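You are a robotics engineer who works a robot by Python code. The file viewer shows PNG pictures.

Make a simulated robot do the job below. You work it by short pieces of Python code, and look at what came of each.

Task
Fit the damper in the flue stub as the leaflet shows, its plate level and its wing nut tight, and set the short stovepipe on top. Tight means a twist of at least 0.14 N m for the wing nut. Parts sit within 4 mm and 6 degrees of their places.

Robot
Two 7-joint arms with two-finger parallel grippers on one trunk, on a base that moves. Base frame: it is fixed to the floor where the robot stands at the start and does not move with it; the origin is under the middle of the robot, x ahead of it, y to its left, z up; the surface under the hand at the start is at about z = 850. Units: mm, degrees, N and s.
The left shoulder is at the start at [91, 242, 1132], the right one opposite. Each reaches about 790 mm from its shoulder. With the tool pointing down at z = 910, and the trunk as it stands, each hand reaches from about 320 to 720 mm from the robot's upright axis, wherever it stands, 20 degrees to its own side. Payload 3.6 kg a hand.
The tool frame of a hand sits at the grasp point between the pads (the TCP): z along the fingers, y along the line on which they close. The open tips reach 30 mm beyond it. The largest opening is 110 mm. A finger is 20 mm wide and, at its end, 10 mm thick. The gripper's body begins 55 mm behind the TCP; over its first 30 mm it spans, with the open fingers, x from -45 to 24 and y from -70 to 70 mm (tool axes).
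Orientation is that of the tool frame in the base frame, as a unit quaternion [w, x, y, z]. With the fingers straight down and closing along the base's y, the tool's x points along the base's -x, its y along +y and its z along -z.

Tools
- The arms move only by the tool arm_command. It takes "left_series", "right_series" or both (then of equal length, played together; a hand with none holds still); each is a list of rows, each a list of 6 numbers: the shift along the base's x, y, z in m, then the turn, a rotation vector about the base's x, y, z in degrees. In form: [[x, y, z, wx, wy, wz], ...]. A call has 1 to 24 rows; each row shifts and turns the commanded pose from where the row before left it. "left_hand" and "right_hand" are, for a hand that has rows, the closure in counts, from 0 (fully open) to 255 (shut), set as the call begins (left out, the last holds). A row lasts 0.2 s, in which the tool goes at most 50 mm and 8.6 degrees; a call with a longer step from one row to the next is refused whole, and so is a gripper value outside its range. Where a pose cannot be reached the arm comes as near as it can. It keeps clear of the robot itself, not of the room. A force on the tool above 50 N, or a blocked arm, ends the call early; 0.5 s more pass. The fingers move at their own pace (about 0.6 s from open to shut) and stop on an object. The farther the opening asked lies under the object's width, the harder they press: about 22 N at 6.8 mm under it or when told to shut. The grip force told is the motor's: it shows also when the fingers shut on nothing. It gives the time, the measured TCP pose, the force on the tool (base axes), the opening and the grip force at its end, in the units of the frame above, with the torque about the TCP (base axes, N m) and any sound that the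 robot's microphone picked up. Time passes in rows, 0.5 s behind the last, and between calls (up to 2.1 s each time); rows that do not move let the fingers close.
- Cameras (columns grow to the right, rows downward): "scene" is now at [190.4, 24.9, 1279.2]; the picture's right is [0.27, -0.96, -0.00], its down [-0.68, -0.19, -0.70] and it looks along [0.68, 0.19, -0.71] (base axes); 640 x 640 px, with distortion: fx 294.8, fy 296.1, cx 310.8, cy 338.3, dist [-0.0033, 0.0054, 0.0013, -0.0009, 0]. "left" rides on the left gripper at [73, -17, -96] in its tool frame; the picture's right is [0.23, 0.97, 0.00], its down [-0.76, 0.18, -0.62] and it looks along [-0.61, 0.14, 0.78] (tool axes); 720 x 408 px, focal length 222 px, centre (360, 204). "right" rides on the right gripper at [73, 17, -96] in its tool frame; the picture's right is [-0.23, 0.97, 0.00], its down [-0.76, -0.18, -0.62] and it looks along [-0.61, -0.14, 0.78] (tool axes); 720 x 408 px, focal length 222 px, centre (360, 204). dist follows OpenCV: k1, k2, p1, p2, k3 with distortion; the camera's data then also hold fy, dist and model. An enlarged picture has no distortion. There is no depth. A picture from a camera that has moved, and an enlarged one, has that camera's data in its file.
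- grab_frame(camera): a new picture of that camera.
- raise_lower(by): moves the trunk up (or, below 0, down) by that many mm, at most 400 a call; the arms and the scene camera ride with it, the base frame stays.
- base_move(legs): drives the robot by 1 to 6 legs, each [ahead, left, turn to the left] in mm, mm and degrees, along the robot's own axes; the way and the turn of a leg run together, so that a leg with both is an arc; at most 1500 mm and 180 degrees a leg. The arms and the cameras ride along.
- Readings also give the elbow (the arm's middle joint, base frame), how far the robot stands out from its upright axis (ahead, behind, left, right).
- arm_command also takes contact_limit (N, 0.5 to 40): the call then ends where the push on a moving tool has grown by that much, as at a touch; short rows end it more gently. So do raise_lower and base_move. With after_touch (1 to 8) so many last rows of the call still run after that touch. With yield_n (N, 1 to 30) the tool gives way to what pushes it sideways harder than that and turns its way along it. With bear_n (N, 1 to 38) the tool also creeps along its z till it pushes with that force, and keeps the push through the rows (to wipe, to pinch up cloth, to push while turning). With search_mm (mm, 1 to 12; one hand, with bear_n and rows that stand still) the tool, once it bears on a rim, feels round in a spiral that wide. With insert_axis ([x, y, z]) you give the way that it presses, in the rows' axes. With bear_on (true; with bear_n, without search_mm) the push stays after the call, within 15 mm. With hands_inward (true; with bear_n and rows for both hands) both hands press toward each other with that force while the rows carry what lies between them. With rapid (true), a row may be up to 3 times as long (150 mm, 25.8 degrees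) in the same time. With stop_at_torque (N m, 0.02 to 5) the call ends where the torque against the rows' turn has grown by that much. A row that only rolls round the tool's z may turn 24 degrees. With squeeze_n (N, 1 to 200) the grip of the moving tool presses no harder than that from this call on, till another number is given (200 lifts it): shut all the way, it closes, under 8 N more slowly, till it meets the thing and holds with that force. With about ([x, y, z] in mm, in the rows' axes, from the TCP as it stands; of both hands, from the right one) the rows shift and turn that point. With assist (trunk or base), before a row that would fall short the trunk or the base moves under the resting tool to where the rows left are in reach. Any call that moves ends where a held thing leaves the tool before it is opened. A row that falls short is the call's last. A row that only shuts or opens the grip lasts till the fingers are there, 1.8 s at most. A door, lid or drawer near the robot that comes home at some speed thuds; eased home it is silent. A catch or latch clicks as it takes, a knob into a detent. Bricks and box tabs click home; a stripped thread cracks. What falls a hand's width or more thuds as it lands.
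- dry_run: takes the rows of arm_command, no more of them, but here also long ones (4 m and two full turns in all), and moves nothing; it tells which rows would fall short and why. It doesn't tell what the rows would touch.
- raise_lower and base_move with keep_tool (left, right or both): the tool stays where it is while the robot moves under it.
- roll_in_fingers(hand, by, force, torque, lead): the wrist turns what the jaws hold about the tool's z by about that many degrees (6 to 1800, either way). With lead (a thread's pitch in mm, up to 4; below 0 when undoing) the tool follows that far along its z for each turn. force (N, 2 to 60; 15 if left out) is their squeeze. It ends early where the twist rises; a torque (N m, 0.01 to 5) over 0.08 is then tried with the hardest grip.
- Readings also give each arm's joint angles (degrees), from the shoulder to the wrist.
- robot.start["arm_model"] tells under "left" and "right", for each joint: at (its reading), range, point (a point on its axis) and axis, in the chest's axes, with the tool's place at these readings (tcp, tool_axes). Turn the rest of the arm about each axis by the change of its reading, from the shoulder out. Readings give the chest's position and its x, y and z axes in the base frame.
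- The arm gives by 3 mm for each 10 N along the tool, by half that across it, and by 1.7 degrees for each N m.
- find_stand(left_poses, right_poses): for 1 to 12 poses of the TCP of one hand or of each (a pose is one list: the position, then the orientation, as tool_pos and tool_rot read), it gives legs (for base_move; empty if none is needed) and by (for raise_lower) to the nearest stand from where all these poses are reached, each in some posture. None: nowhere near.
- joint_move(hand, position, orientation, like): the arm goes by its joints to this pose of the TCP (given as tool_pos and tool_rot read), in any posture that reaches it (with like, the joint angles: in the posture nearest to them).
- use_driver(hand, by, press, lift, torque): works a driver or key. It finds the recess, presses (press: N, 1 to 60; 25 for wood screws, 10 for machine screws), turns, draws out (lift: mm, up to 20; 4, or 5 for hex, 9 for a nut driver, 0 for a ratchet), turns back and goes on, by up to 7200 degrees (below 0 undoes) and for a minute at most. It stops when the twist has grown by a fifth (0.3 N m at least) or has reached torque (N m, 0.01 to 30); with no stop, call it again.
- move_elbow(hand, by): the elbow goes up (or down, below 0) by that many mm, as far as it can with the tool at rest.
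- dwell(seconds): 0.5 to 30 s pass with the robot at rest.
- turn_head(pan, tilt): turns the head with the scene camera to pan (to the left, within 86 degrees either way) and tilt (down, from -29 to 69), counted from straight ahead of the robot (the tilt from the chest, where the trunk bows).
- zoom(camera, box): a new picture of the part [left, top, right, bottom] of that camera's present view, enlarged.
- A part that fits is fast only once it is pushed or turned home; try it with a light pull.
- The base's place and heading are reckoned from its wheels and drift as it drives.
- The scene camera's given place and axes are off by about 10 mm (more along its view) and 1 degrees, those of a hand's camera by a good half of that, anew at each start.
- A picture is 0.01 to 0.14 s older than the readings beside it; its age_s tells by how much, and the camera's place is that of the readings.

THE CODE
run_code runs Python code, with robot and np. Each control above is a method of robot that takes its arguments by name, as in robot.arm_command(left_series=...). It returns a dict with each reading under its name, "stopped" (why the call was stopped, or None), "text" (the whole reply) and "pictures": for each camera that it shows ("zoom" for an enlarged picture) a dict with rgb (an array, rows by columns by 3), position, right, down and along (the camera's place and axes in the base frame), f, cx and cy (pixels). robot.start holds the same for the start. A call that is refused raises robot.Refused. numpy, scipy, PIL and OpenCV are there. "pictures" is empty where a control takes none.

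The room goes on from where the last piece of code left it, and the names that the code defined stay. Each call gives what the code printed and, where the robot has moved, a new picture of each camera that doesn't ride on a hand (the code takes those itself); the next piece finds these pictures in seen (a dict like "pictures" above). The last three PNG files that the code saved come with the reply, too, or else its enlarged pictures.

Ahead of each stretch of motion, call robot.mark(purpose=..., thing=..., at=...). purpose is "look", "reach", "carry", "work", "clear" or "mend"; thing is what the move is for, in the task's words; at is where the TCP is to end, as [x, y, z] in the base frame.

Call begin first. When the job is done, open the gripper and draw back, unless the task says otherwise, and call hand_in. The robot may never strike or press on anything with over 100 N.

Request:
begin()

```text
The code runs in /workdir/runs/start0.
time_s: 0.0
left_tool_pos: [385.5, 143.5, 1140.0]
left_tool_rot: [-0.001, 0.0, 1.0, 0.0]
left_ft_force: [-0.9, -0.2, 0.2]
left_moment: [-0.01, -0.01, 0.01]
left_grip_width: 109.6
left_gripper_force: 0.1
left_joint angles: [141.1, 39.0, -96.8, 115.7, 163.6, -114.6, 114.0]
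left_elbow: [298.0, 413.4, 1293.3]
right_tool_pos: [374.9, -170.5, 1120.5]
right_tool_rot: [0.001, 0.0, 1.0, 0.0]
right_ft_force: [0.4, 0.3, -0.4]
right_moment: [0.03, -0.03, 0.02]
right_grip_width: 109.9
right_gripper_force: 0.0
right_joint angles: [129.6, 45.6, -85.1, 122.1, -103.1, 124.4, -143.4]
right_elbow: [297.6, -444.3, 1247.6]
trunk travel left (down, up): [-249.0, 514.0]
robot x, y, heading: [0.6, -4.3, -0.0]
stands out: [443.0, 272.0, 479.0, 508.0]
chest position: [72.1, 0.1, 1136.3]
chest axes: [[0.9802, 0.0, -0.1978], [0.0, 1.0, 0.0], [0.1978, 0.0, 0.9802]]
head pan, tilt: [15.7, 45.3]
at 0 s; pictures: scene
```

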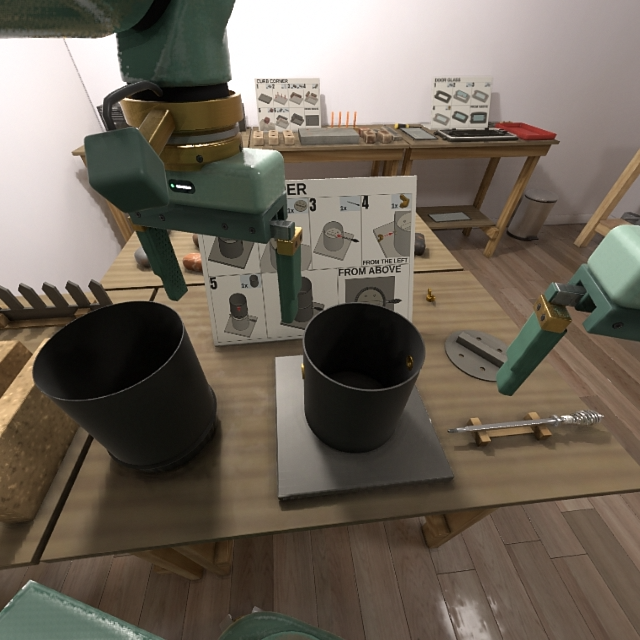

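```python
from PIL import Image
import numpy as np
print(robot.start.keys())
print(robot.start['arm_model'])
def save(p,name):
    Image.fromarray(np.asarray(p['rgb']).astype(np.uint8)).save(name)
z=robot.zoom(camera='scene',box=[190,160,430,400])
print(z['text'])
save(z['pictures']['zoom'],'a.png')
l=robot.grab_frame(camera='left'); save(l['pictures']['left'],'l.png')
r=robot.grab_frame(camera='right'); save(r['pictures']['right'],'r.png')
for d,k in ((l,'left'),(r,'right')):
    print({a:b for a,b in d['pictures'][k].items() if a!='rgb'})
print({a:b for a,b in robot.start['pictures']['scene'].items() if a!='rgb'})
```

```text
dict_keys(['stopped', 'text', 'time_s', 'left_tool_pos', 'left_tool_rot', 'left_ft_force', 'left_moment', 'left_grip_width', 'left_gripper_force', 'left_joint angles', 'left_elbow', 'right_tool_pos', 'right_tool_rot', 'right_ft_force', 'right_moment', 'right_grip_width', 'right_gripper_force', 'right_joint angles', 'right_elbow', 'trunk travel left (down, up)', 'robot x, y, heading', 'stands out', 'chest position', 'chest axes', 'head pan, tilt', 'pictures', 'arm_model'])
{'left': {'at': [141.1, 38.97, -96.78, 115.73, 163.6, -114.65, 114.0], 'range': [[-66.0, 170.0], [-23.0, 147.0], [-147.0, 147.0], [2.0, 144.0], [-164.0, 164.0], [-164.0, 164.0], [-172.0, 172.0]], 'point': [[19.3, 173.7, 0.2], [19.3, 241.7, 0.2], [65.0, 300.6, 56.8], [185.7, 415.5, 201.0], [225.3, 332.9, 232.2], [269.1, 143.3, 253.4], [280.0, 143.3, 199.5]], 'axis': [[0.0, -1.0, 0.0], [-0.7786, 0.0, 0.6275], [-0.4879, -0.629, -0.6053], [0.7265, 0.0918, -0.681], [-0.2241, 0.9685, -0.1086], [-0.8745, 0.3516, 0.3343], [-0.1974, -0.0003, 0.9803]], 'slides': [False, False, False, False, False, False, False], 'tcp': [306.6, 143.3, 67.2], 'tool_axes': [[-0.9803, -0.0006, -0.1974], [-0.0007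, 1.0, 0.0002], [0.1974, 0.0003, -0.9803]]}, 'right': {'at': [129.57, 45.61, -85.12, 122.05, -103.08, 124.38, -143.45], 'range': [[-66.0, 170.0], [-23.0, 147.0], [-147.0, 147.0], [2.0, 144.0], [-164.0, 164.0], [-164.0, 164.0], [-172.0, 172.0]], 'point': [[19.3, -173.7, 0.2], [19.3, -241.7, 0.2], [69.8, -308.6, 41.9], [201.9, -444.3, 154.5], [235.1, -361.8, 192.3], [261.2, -171.8, 232.1], [272.1, -171.8, 178.2]], 'axis': [[0.0, -1.0, 0.0], [0.6374, 0.0, -0.7705], [0.539, -0.7146, 0.4459], [-0.682, -0.0595, 0.729], [0.133, 0.97, 0.2035], [-0.4064, 0.6956, -0.5924], [0.1979, -0.0001, -0.9802]], 'slides': [False, False, False, False, False, False, False], 'tcp': [298.8, -171.8, 45.9], 'tool_axes': [[-0.9802, 0.0001, -0.1979], [0.0001, 1.0, 0.0], [0.1979, -0.0001, -0.9802]]}}
2.66 times; it has an f, cx and cy of its own
{'position': array([ 313. ,  125. , 1235.2]), 'right': array([-2.281e-01,  9.736e-01,  7.000e-04]), 'down': array([0.7622, 0.1782, 0.6223]), 'along': array([ 0.6057,  0.1425, -0.7828]), 'f': 221.6, 'cx': 360.0, 'cy': 204.0, 'age_s': 0.047}
{'position': array([ 300.5, -156.3, 1218.2]), 'right': array([2.280e-01, 9.736e-01, 7.000e-04]), 'down': array([ 0.7612, -0.1787,  0.6233]), 'along': array([ 0.607 , -0.1416, -0.782 ]), 'f': 221.6, 'cx': 360.0, 'cy': 204.0, 'age_s': 0.053}
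{'position': array([ 190.4,   24.9, 1279.2]), 'right': array([ 2.712e-01, -9.625e-01, -2.000e-04]), 'down': array([-0.6849, -0.1929, -0.7026]), 'along': array([ 0.6762,  0.1907, -0.7116]), 'f': 294.8, 'cx': 310.8, 'cy': 338.3, 'fy': 296.1, 'dist': array([-0.0033,  0.0054,  0.0013, -0.0009,  0.    ]), 'model': 'radial', 'age_s': 0.04}
at 0 s; pictures: a.png, l.png, r.png
```

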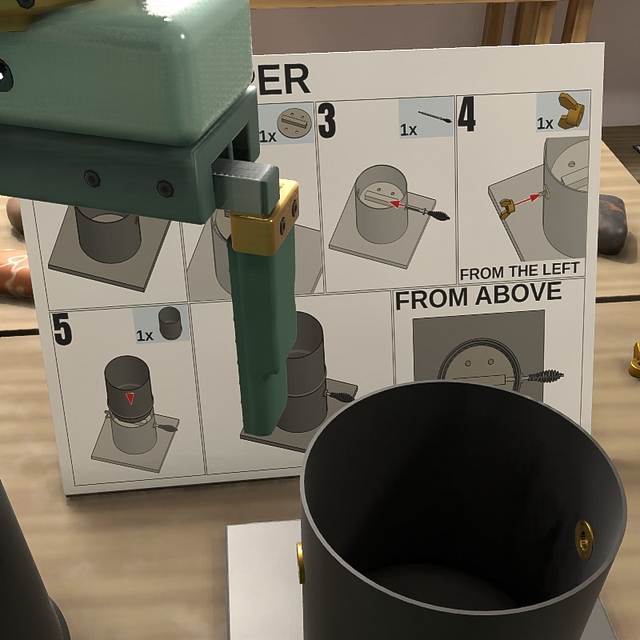

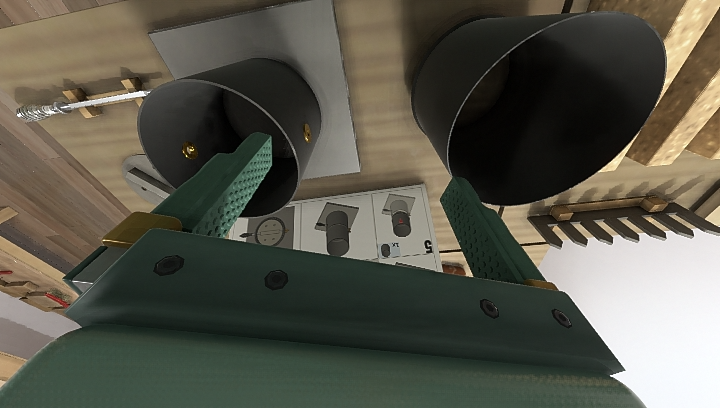

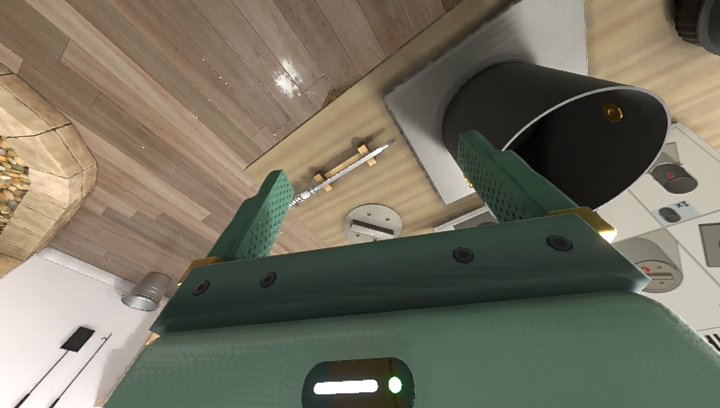

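```python
def zs(cam,box,name):
    z=robot.zoom(camera=cam,box=box); p=z['pictures']['zoom']; save(p,name); return p
Z1=zs('scene',[305,190,425,310],'a.png')
Z2=zs('scene',[435,310,535,410],'b.png')
Z3=zs('scene',[440,340,620,520],'c.png')
```

```text
at 0 s; pictures: a.png, b.png, c.png
```

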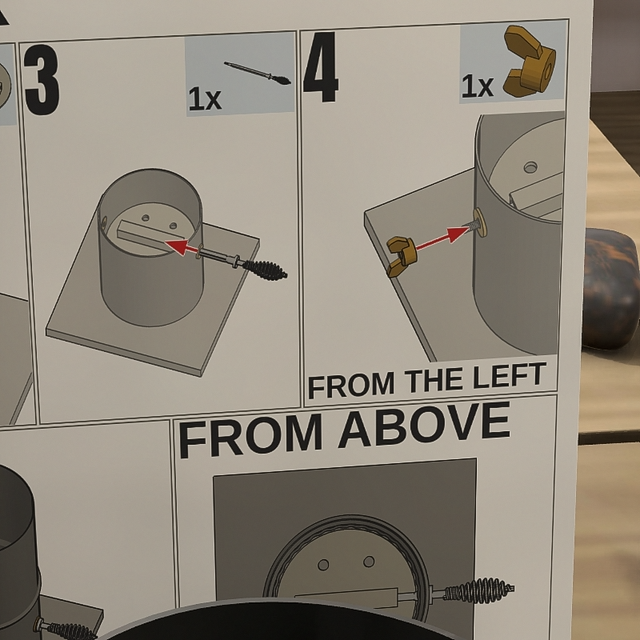

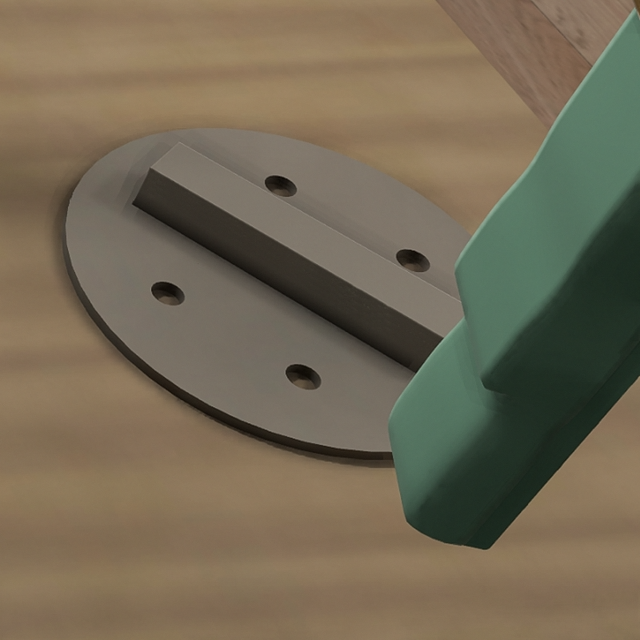

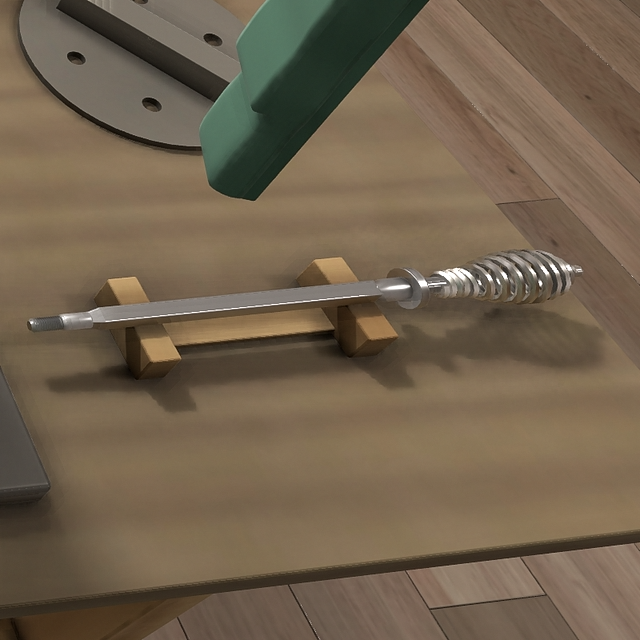

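```python
Z4=zs('scene',[405,270,455,320],'a.png')
Z5=zs('scene',[285,295,435,445],'b.png')
Z6=zs('scene',[440,400,500,460],'c.png')
```

```text
at 0 s; pictures: a.png, b.png, c.png
```

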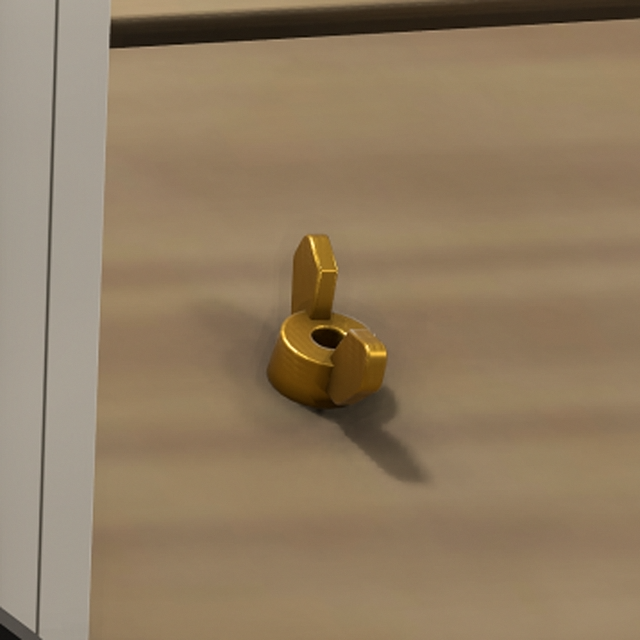

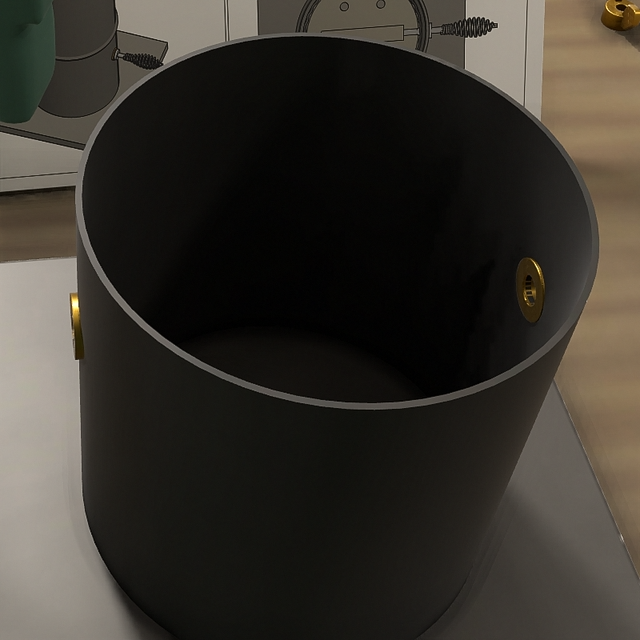

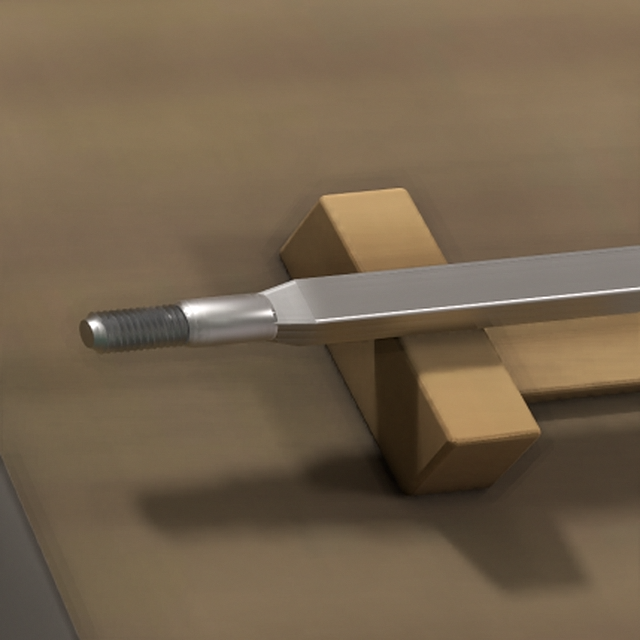

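```python
Z7=zs('left',[225,175,445,285],'a.png')
Z8=zs('right',[600,120,720,310],'b.png')
Z9=zs('right',[275,120,415,260],'c.png')
```

```text
at 0 s; pictures: a.png, b.png, c.png
```

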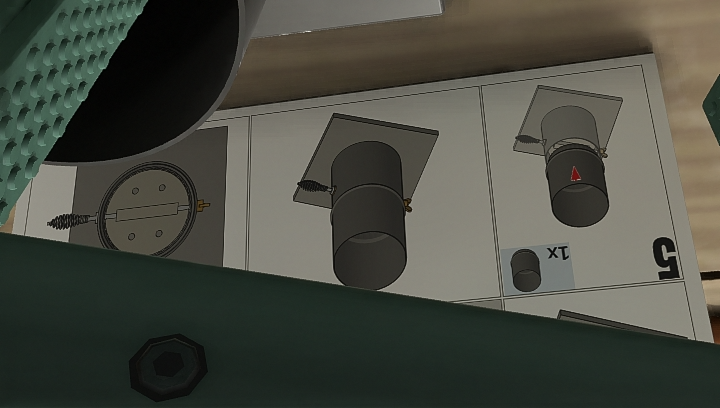

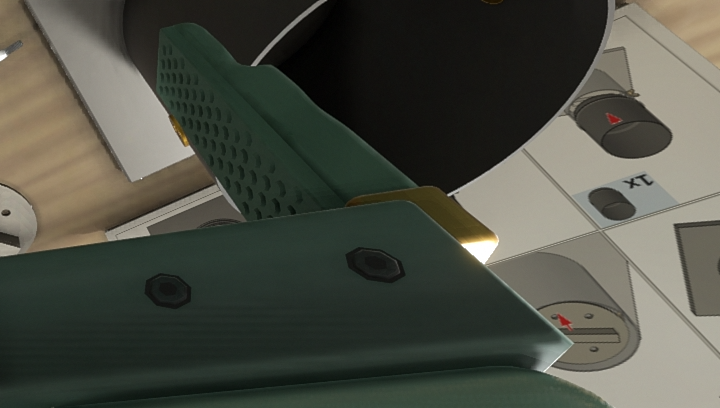

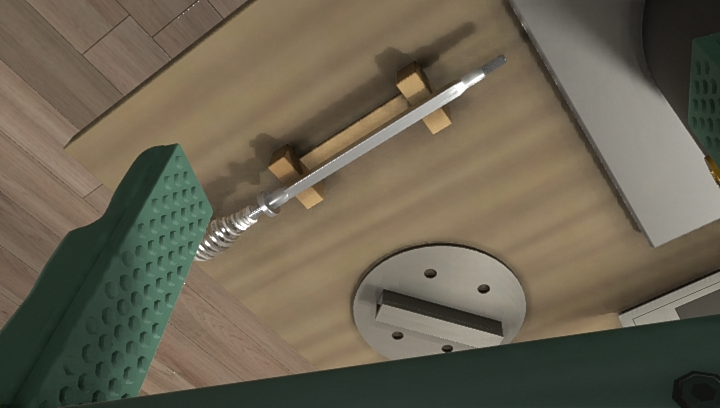

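```python
import cv2
from scipy.spatial.transform import Rotation as Rot
from scipy.optimize import least_squares
S0=robot.start['pictures']['scene']; L0=l['pictures']['left']; R0=r['pictures']['right']
def camR(p): return np.array([p['right'],p['down'],p['along']],float)
def ray(p,u,v):
    f=p['f'];fy=p.get('fy',f)
    x=np.array([[(u-p['cx'])/f,(v-p['cy'])/fy]])
    if p.get('dist') is not None:
        x=cv2.undistortPoints(x.reshape(1,1,2),np.eye(3),np.array(p['dist'],float)).reshape(1,2)
    d=camR(p).T@np.array([x[0,0],x[0,1],1.]); return np.array(p['position'],float),d/np.linalg.norm(d)
def proj(p,X):
    X=np.atleast_2d(np.array(X,float)); c=(X-np.array(p['position']))@camR(p).T
    x=c[:,0]/c[:,2];y=c[:,1]/c[:,2]
    if p.get('dist') is not None:
        k1,k2,p1,p2,k3=p['dist'];r2=x*x+y*y;k=1+k1*r2+k2*r2**2+k3*r2**3
        x,y=x*k+2*p1*x*y+p2*(r2+2*x*x),y*k+p1*(r2+2*y*y)+2*p2*x*y
    return np.stack([p['cx']+p['f']*x,p['cy']+p.get('fy',p['f'])*y],1)
def onz(p,u,v,z):
    o,d=ray(p,u,v); return o+d*(z-o[2])/d[2]
def tri(obs):
    A=np.zeros((3,3));b=np.zeros(3);rs=[]
    for p,u,v in obs:
        o,d=ray(p,u,v);M=np.eye(3)-np.outer(d,d);A+=M;b+=M@o;rs.append((o,M))
    X=np.linalg.solve(A,b); return X,[round(float(np.linalg.norm(M@(X-o))),1) for o,M in rs]
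np.set_printoptions(precision=1,suppress=True)
print({a:b for a,b in Z5.items() if a!='rgb'})
print('tip',tri([(Z6,88,333),(Z9,505,58)]))
print('collar',tri([(Z3,408,288),(Z9,268,205)]))
for nm,a,b in [('h1',(168,293),(484,289)),('h2',(303,377),(430,273)),('h3',(281,186),(448,348)),('h4',(413,261),(397,335))]:
    print(nm,tri([(Z2,*a),(Z9,*b)]))
print('bushR in',tri([(Z5,530,291),(L0,189,150)]))
print('bushL in',tri([(L0,307,132),(R0,613,112)]))
print('base corners',tri([(S0,454,477),(L0,148,34),(R0,384,97)]),tri([(S0,276,357),(L0,360,171)]))
print('nut',onz(Z4,325,337,858))
ZL1=zs('left',[120,40,340,220],'a.png')
ZR1=zs('right',[430,20,690,220],'b.png')
ZL2=zs('left',[400,0,680,215],'c.png')
```

```text
{'position': array([ 190.4,   24.9, 1279.2]), 'right': array([ 0.3, -1. , -0. ]), 'down': array([-0.7, -0.2, -0.7]), 'along': array([ 0.7,  0.2, -0.7]), 'f': 1255.8, 'cx': 109.7, 'cy': 185.9, 'age_s': 0.04}
tip (array([ 473.6, -130.2,  827.6]), [1.6, 1.6])
collar (array([ 569. , -329.6,  792.3]), [2.5, 2.5])
h1 (array([ 688.8, -175.3,  797.8]), [2.0, 2.0])
h2 (array([ 667.8, -218.7,  790.2]), [0.8, 0.8])
h3 (array([ 760. , -220.7,  793.5]), [2.5, 2.5])
h4 (array([ 744. , -267.1,  782.4]), [1.6, 1.6])
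bushR in (array([ 453.8,  -31.5, 1002.7]), [6.9, 6.9])
bushL in (array([425. ,  85.5, 976.3]), [3.3, 3.3])
base corners (array([ 383.6, -133.7,  870.2]), [13.4, 7.8, 6.7]) (array([503.4, 173.1, 890.2]), [4.0, 4.0])
nut [799.  -94.3 858. ]
at 0 s; pictures: a.png, b.png, c.png
```

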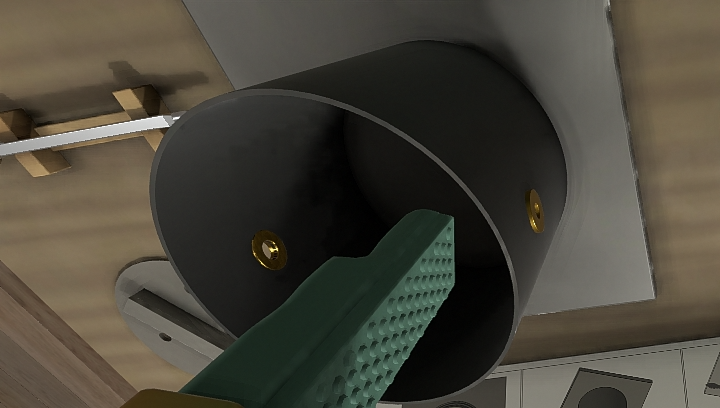

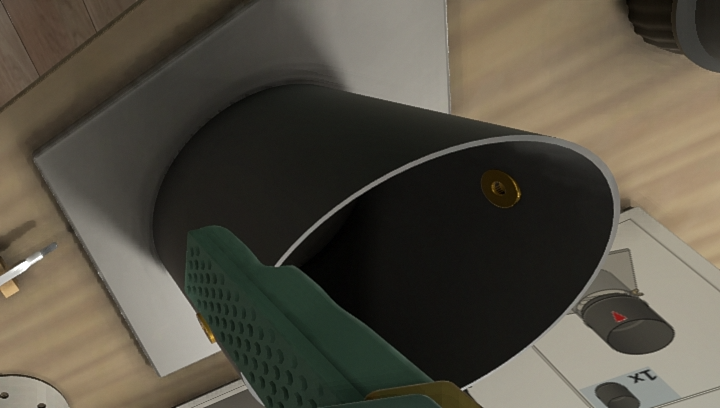

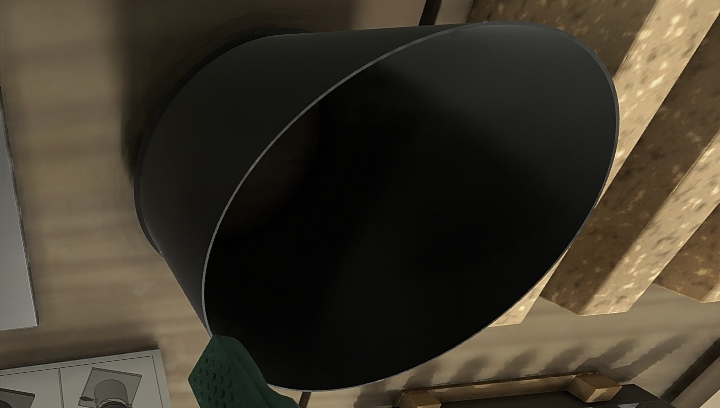

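```python
from PIL import ImageDraw
def patch(cam,u,v,half=15):
    W,H=(640,640) if cam=='scene' else (720,408)
    hw=half*W/H
    x0=min(max(u-hw,0),W-2*hw); y0=min(max(v-half,0),H-2*half)
    return robot.zoom(camera=cam,box=[int(round(x0)),int(round(y0)),int(round(x0+2*hw)),int(round(y0+2*half))])['pictures']['zoom']
def big(cam,n=3):
    pass
# full high-res stitched views (3x)
def hires(cam,base,k=4):
    H,W=base['rgb'].shape[:2]
    out=np.zeros((H*k,W*k,3),np.uint8)
    q=dict(base); q.pop('dist',None); q.pop('fy',None)
    q['f']=base['f']*k; q['cx']=base['cx']*k; q['cy']=base['cy']*k
    best=np.full((H*k,W*k),-1e9,np.float32)
    for i in range(k):
        for j in range(k):
            b=[max(0,i*W/k-4),max(0,j*H/k-4),min(W,(i+1)*W/k+4),min(H,(j+1)*H/k+4)]
            z=robot.zoom(camera=cam,box=[int(x) for x in b])['pictures']['zoom']
            s=q['f']/z['f']
            M=np.array([[s,0,q['cx']-s*z['cx']],[0,s,q['cy']-s*z['cy']]])
            w=cv2.warpAffine(np.asarray(z['rgb']).astype(np.uint8),M,(W*k,H*k),flags=cv2.INTER_CUBIC)
            h_,w_=z['rgb'].shape[:2]
            yy,xx=np.mgrid[:h_,:w_]; d=np.minimum(np.minimum(xx,w_-1-xx),np.minimum(yy,h_-1-yy)).astype(np.float32)
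            dm=cv2.warpAffine(d,M,(W*k,H*k),borderValue=-1e9,flags=cv2.INTER_NEAREST)
            m=dm>best; out[m]=w[m]; best[m]=dm[m]
    q['rgb']=out; return q
import time; t=time.time()
HS=hires('scene',S0); HL=hires('left',L0); HR=hires('right',R0)
print(time.time()-t)
def crop(p,box,name=None,scale=1,step=50,gain=1.0,pts=None,gamma=1.0):
    x0,y0,x1,y1=[int(v) for v in box]
    a=np.asarray(p['rgb']).astype(np.float32)/255
    a=np.clip((a*gain),0,1)**gamma
    im=Image.fromarray((a*255).astype(np.uint8)).crop((x0,y0,x1,y1)).resize((int((x1-x0)*scale),int((y1-y0)*scale)),Image.BICUBIC)
    d=ImageDraw.Draw(im)
    if step:
        for x in range((x0//step+1)*step,x1,step):
            d.line([((x-x0+.5)*scale,0),((x-x0+.5)*scale,8)],fill=(255,255,0)); d.text(((x-x0)*scale+2,8),str(x),fill=(255,255,0))
        for y in range((y0//step+1)*step,y1,step):
            d.line([(0,(y-y0+.5)*scale),(8,(y-y0+.5)*scale)],fill=(255,255,0)); d.text((10,(y-y0)*scale-5),str(y),fill=(255,255,0))
    if pts is not None:
        for u,v in pts:
            X=(u-x0+.5)*scale;Y=(v-y0+.5)*scale
            d.ellipse([X-1.2,Y-1.2,X+1.2,Y+1.2],fill=(255,0,0))
    if name: im.save(name)
    return im
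crop(HS,[0,0,2560,2560],'a.png',0.5,200)
crop(HL,[0,0,2880,1632],'b.png',0.5,200)
crop(HR,[0,0,2880,1632],'c.png',0.5,200)
```

```text
36.873454332351685
at 0 s; pictures: a.png, b.png, c.png
```

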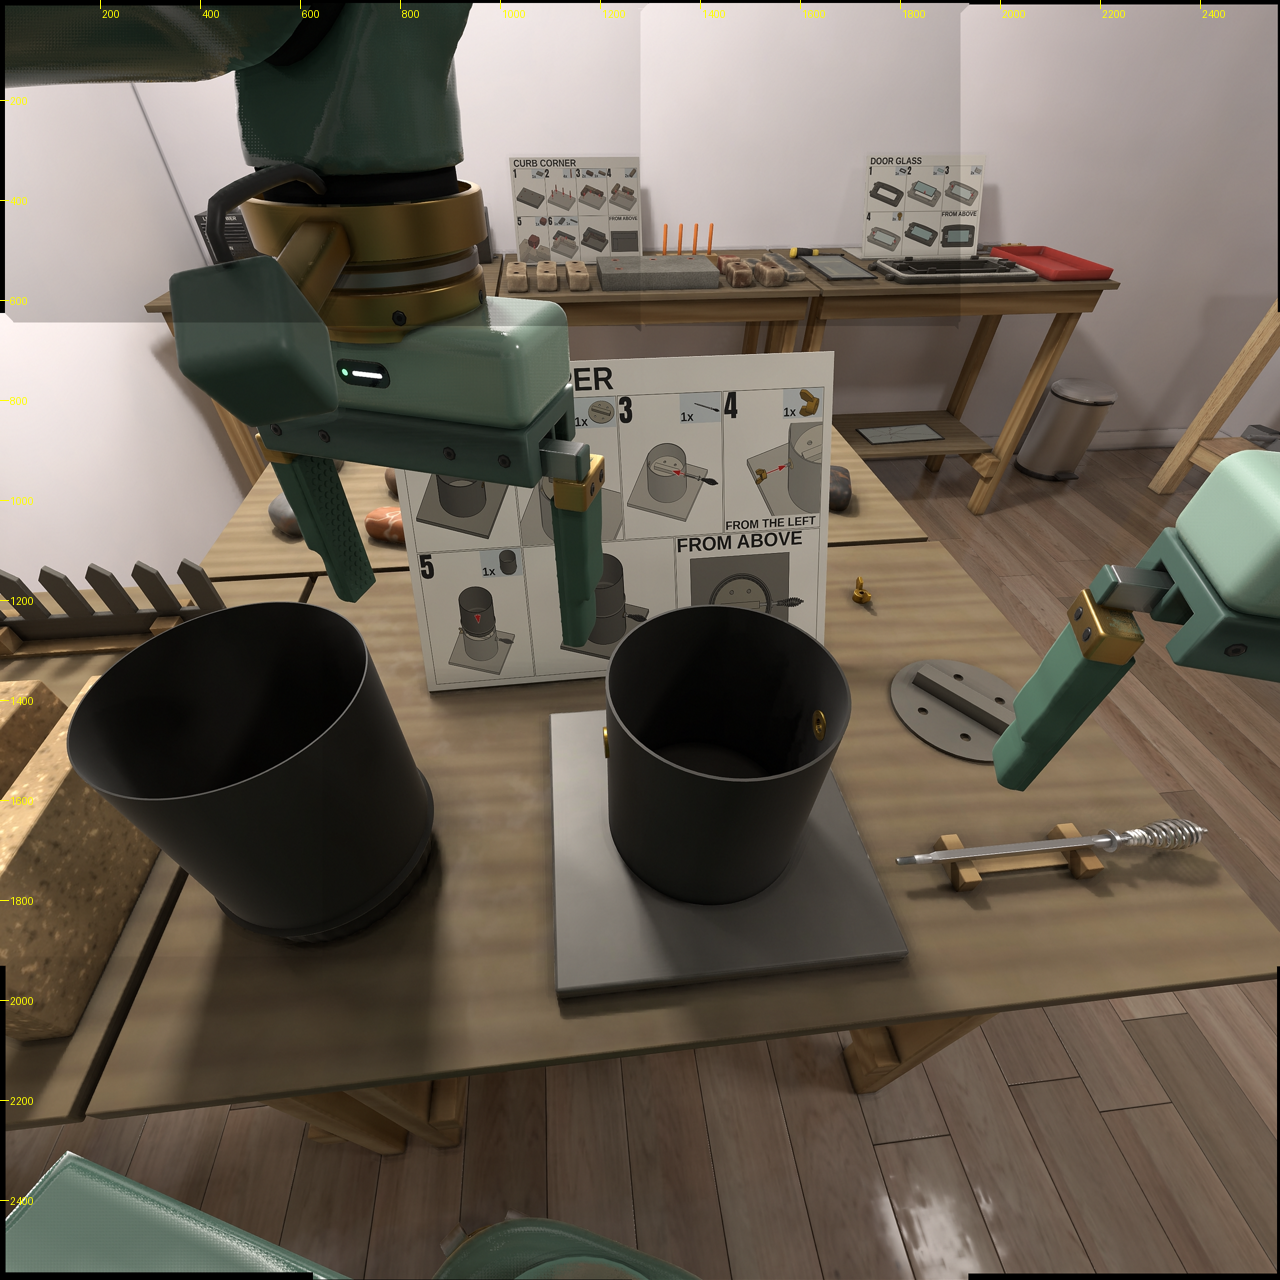

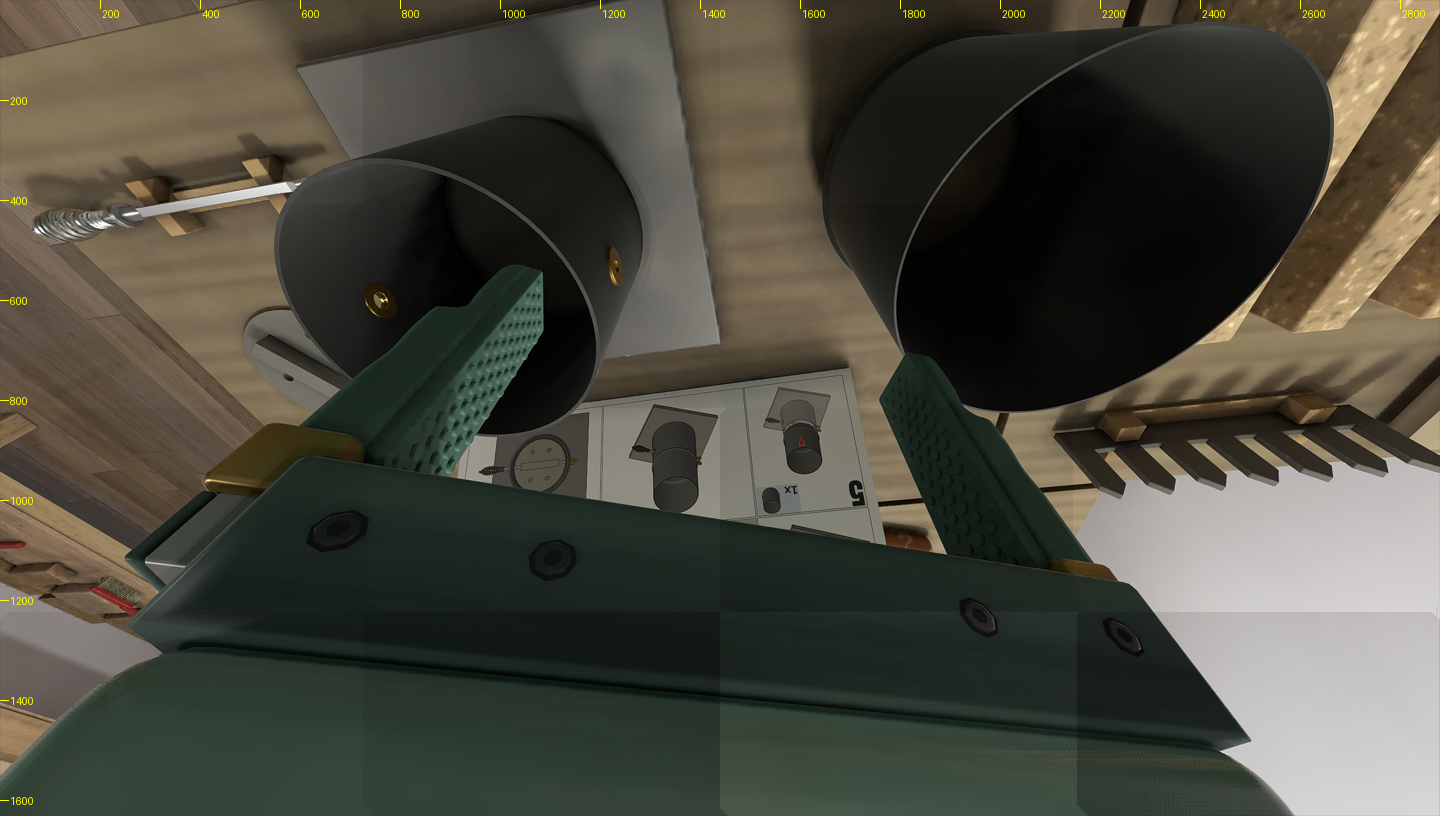

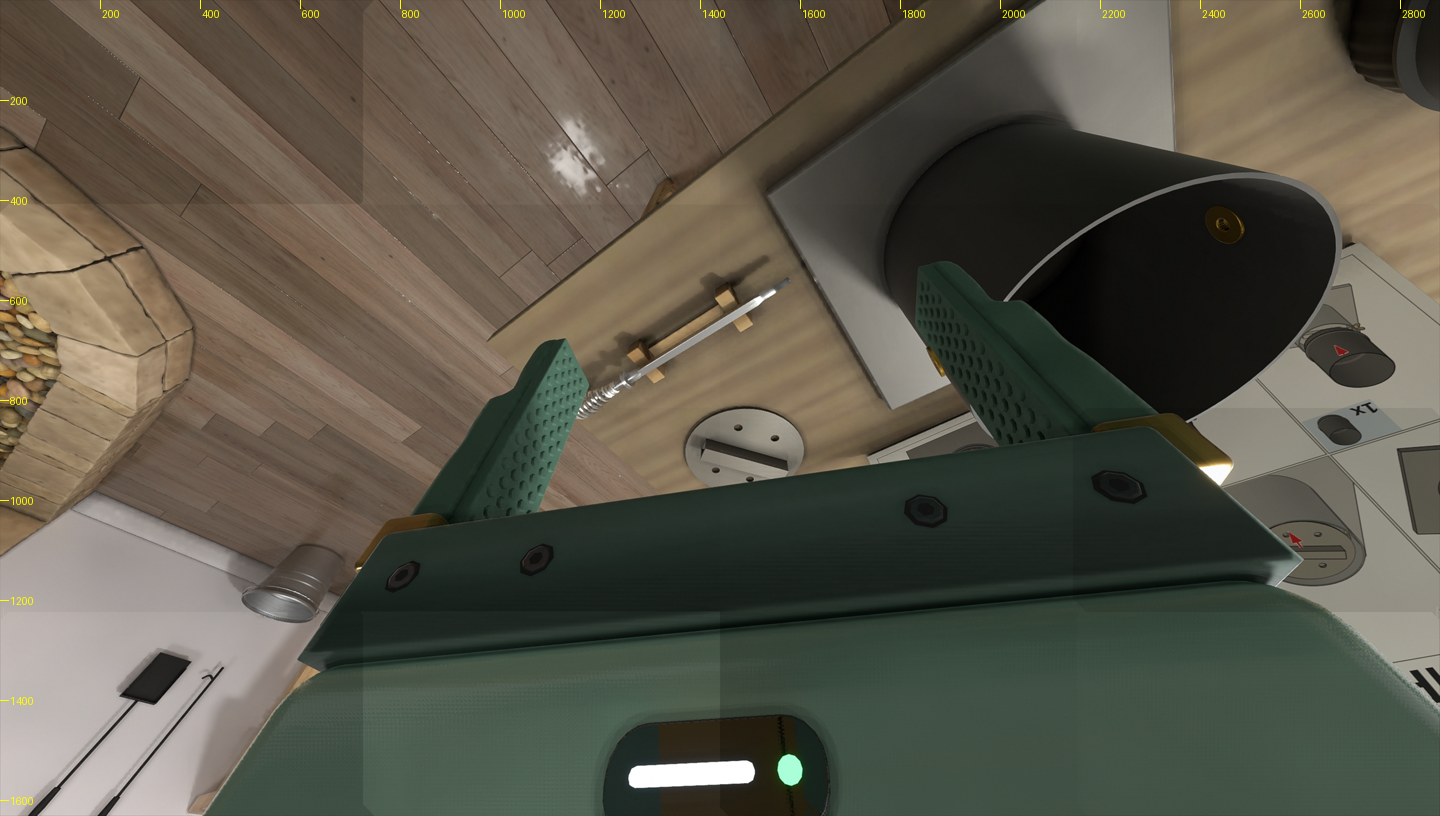

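```python
def mosaic(items,name,half=24,scale=4,cols=6,gamma=0.8):
    n=len(items);rows=(n+cols-1)//cols;sz=2*half*scale
    M=Image.new('RGB',(cols*(sz+4),rows*(sz+4)))
    for i,(lab,p,u,v) in enumerate(items):
        x0=int(round(u))-half;y0=int(round(v))-half
        im=crop(p,[x0,y0,x0+2*half,y0+2*half],None,scale,0,gamma=gamma)
        d=ImageDraw.Draw(im);X=(u-x0+.5)*scale;Y=(v-y0+.5)*scale
        for a,b in ((-14,-4),(4,14)):
            d.line([(X+a,Y),(X+b,Y)],fill=(255,0,0));d.line([(X,Y+a),(X,Y+b)],fill=(255,0,0))
        d.text((2,2),'%s %.0f,%.0f'%(lab,u,v),fill=(0,255,255))
        M.paste(im,((i%cols)*(sz+4),(i//cols)*(sz+4)))
    M.save(name)
PK={'FR':{'S':(1814,1906),'L':(594,132),'R':(1537,393)},
'BL':{'S':(1102,1428),'L':(1439,686)},
'lfBL':{'S':(860,1382),'L':(1697,736),'R':(2712,485)},
'h1':{'S':(1844,1422),'R':(1549,876)},
'h2':{'S':(1930,1473),'R':(1476,855)},
'h3':{'S':(1916,1355),'R':(1499,958)},
'h4':{'S':(1998,1400),'R':(1431,940)},
'tip':{'S':(1795,1722),'R':(1578,560)},
'hend':{'S':(2412,1658),'L':(66,462)},
'bRin':{'S':(1637,1448),'L':(758,600)},
'collar':{'S':(2218,1684),'L':(268,427),'R':(1264,759)},
'arrow5':{'S':(956,1236),'L':(1603,883),'R':(2682,701)},
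'x':{'S':(1045,1094),'L':(1513,1033),'R':(2588,938)},
}
C={'S':HS,'L':HL,'R':HR}
items=[(k+c,C[c],*uv) for k in PK for c,uv in PK[k].items()]
mosaic(items,'a.png')
```

```text
at 0 s; pictures: a.png
```

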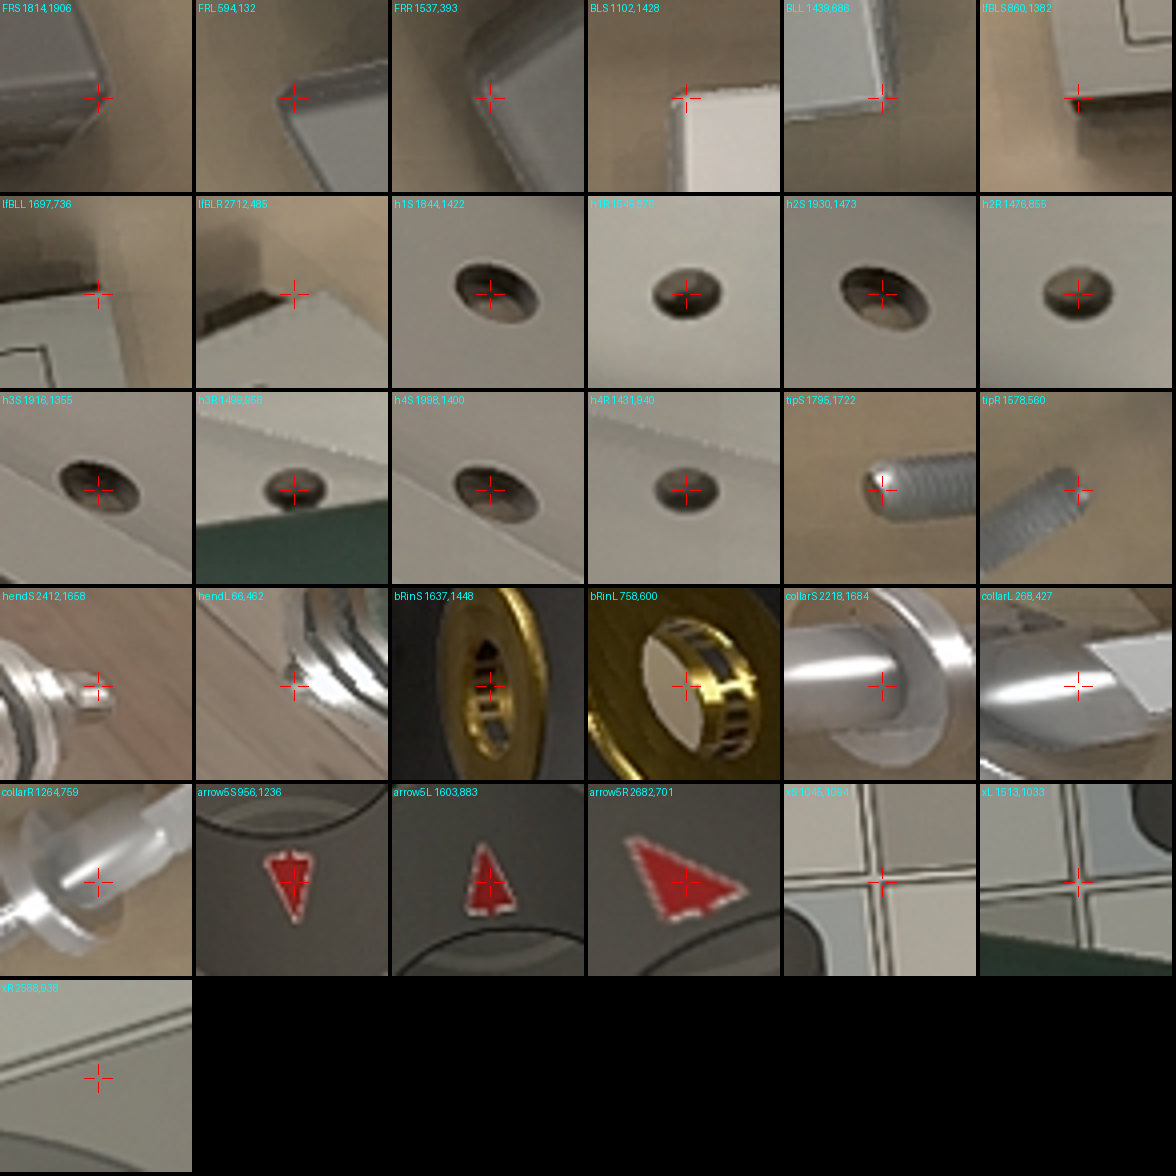

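```python
PK={'FR':{'S':(1814.5,1901),'L':(594,135),'R':(1535.5,393)},
'BL':{'S':(1101,1427),'L':(1439,687)},
'lfBL':{'S':(857.5,1382),'L':(1697.5,734.5),'R':(2720,484.5)},
'h1':{'S':(1845.6,1422),'R':(1549,876)},
'h2':{'S':(1930.6,1474),'R':(1476,855)},
'h3':{'S':(1916.3,1354.4),'R':(1499.2,957.8)},
'h4':{'S':(1999.5,1401.2),'R':(1431,940)},
'tip':{'S':(1793,1723),'R':(1577.5,558.5)},
'bRin':{'S':(1636.5,1451),'L':(761,600.5)},
'arrow5':{'S':(956.2,1245.5),'L':(1601,873.5),'R':(2667,690)},
'x':{'S':(1043.3,1093.6),'L':(1513.6,1034),'R':(2658,908)},
}
TP={'s1':{'S_L':(554,858),'L':(2246,1272),'R':(2237,974),'S_R':(2472,1300)},
's2':{'S_L':(648,873),'L':(1957,1234),'R':(1851,1021)},
's3':{'S_L':(898,907),'L':(1105,1118),'R':(1074,1119)},
's4':{'S_L':(1008,923),'L':(675,1060),'R':(805,1152)}}
items=[(k+c,C[c[0]],*uv) for k in TP for c,uv in TP[k].items()]
mosaic(items,'a.png',half=80,scale=1.5 if False else 2,cols=4,gamma=0.6)
crop(HR,[2380,440,2880,1200],'b.png',1.5,50)
crop(HS,[780,900,1700,1420],'c.png',1.5,50)
```

```text
at 0 s; pictures: a.png, b.png, c.png
```

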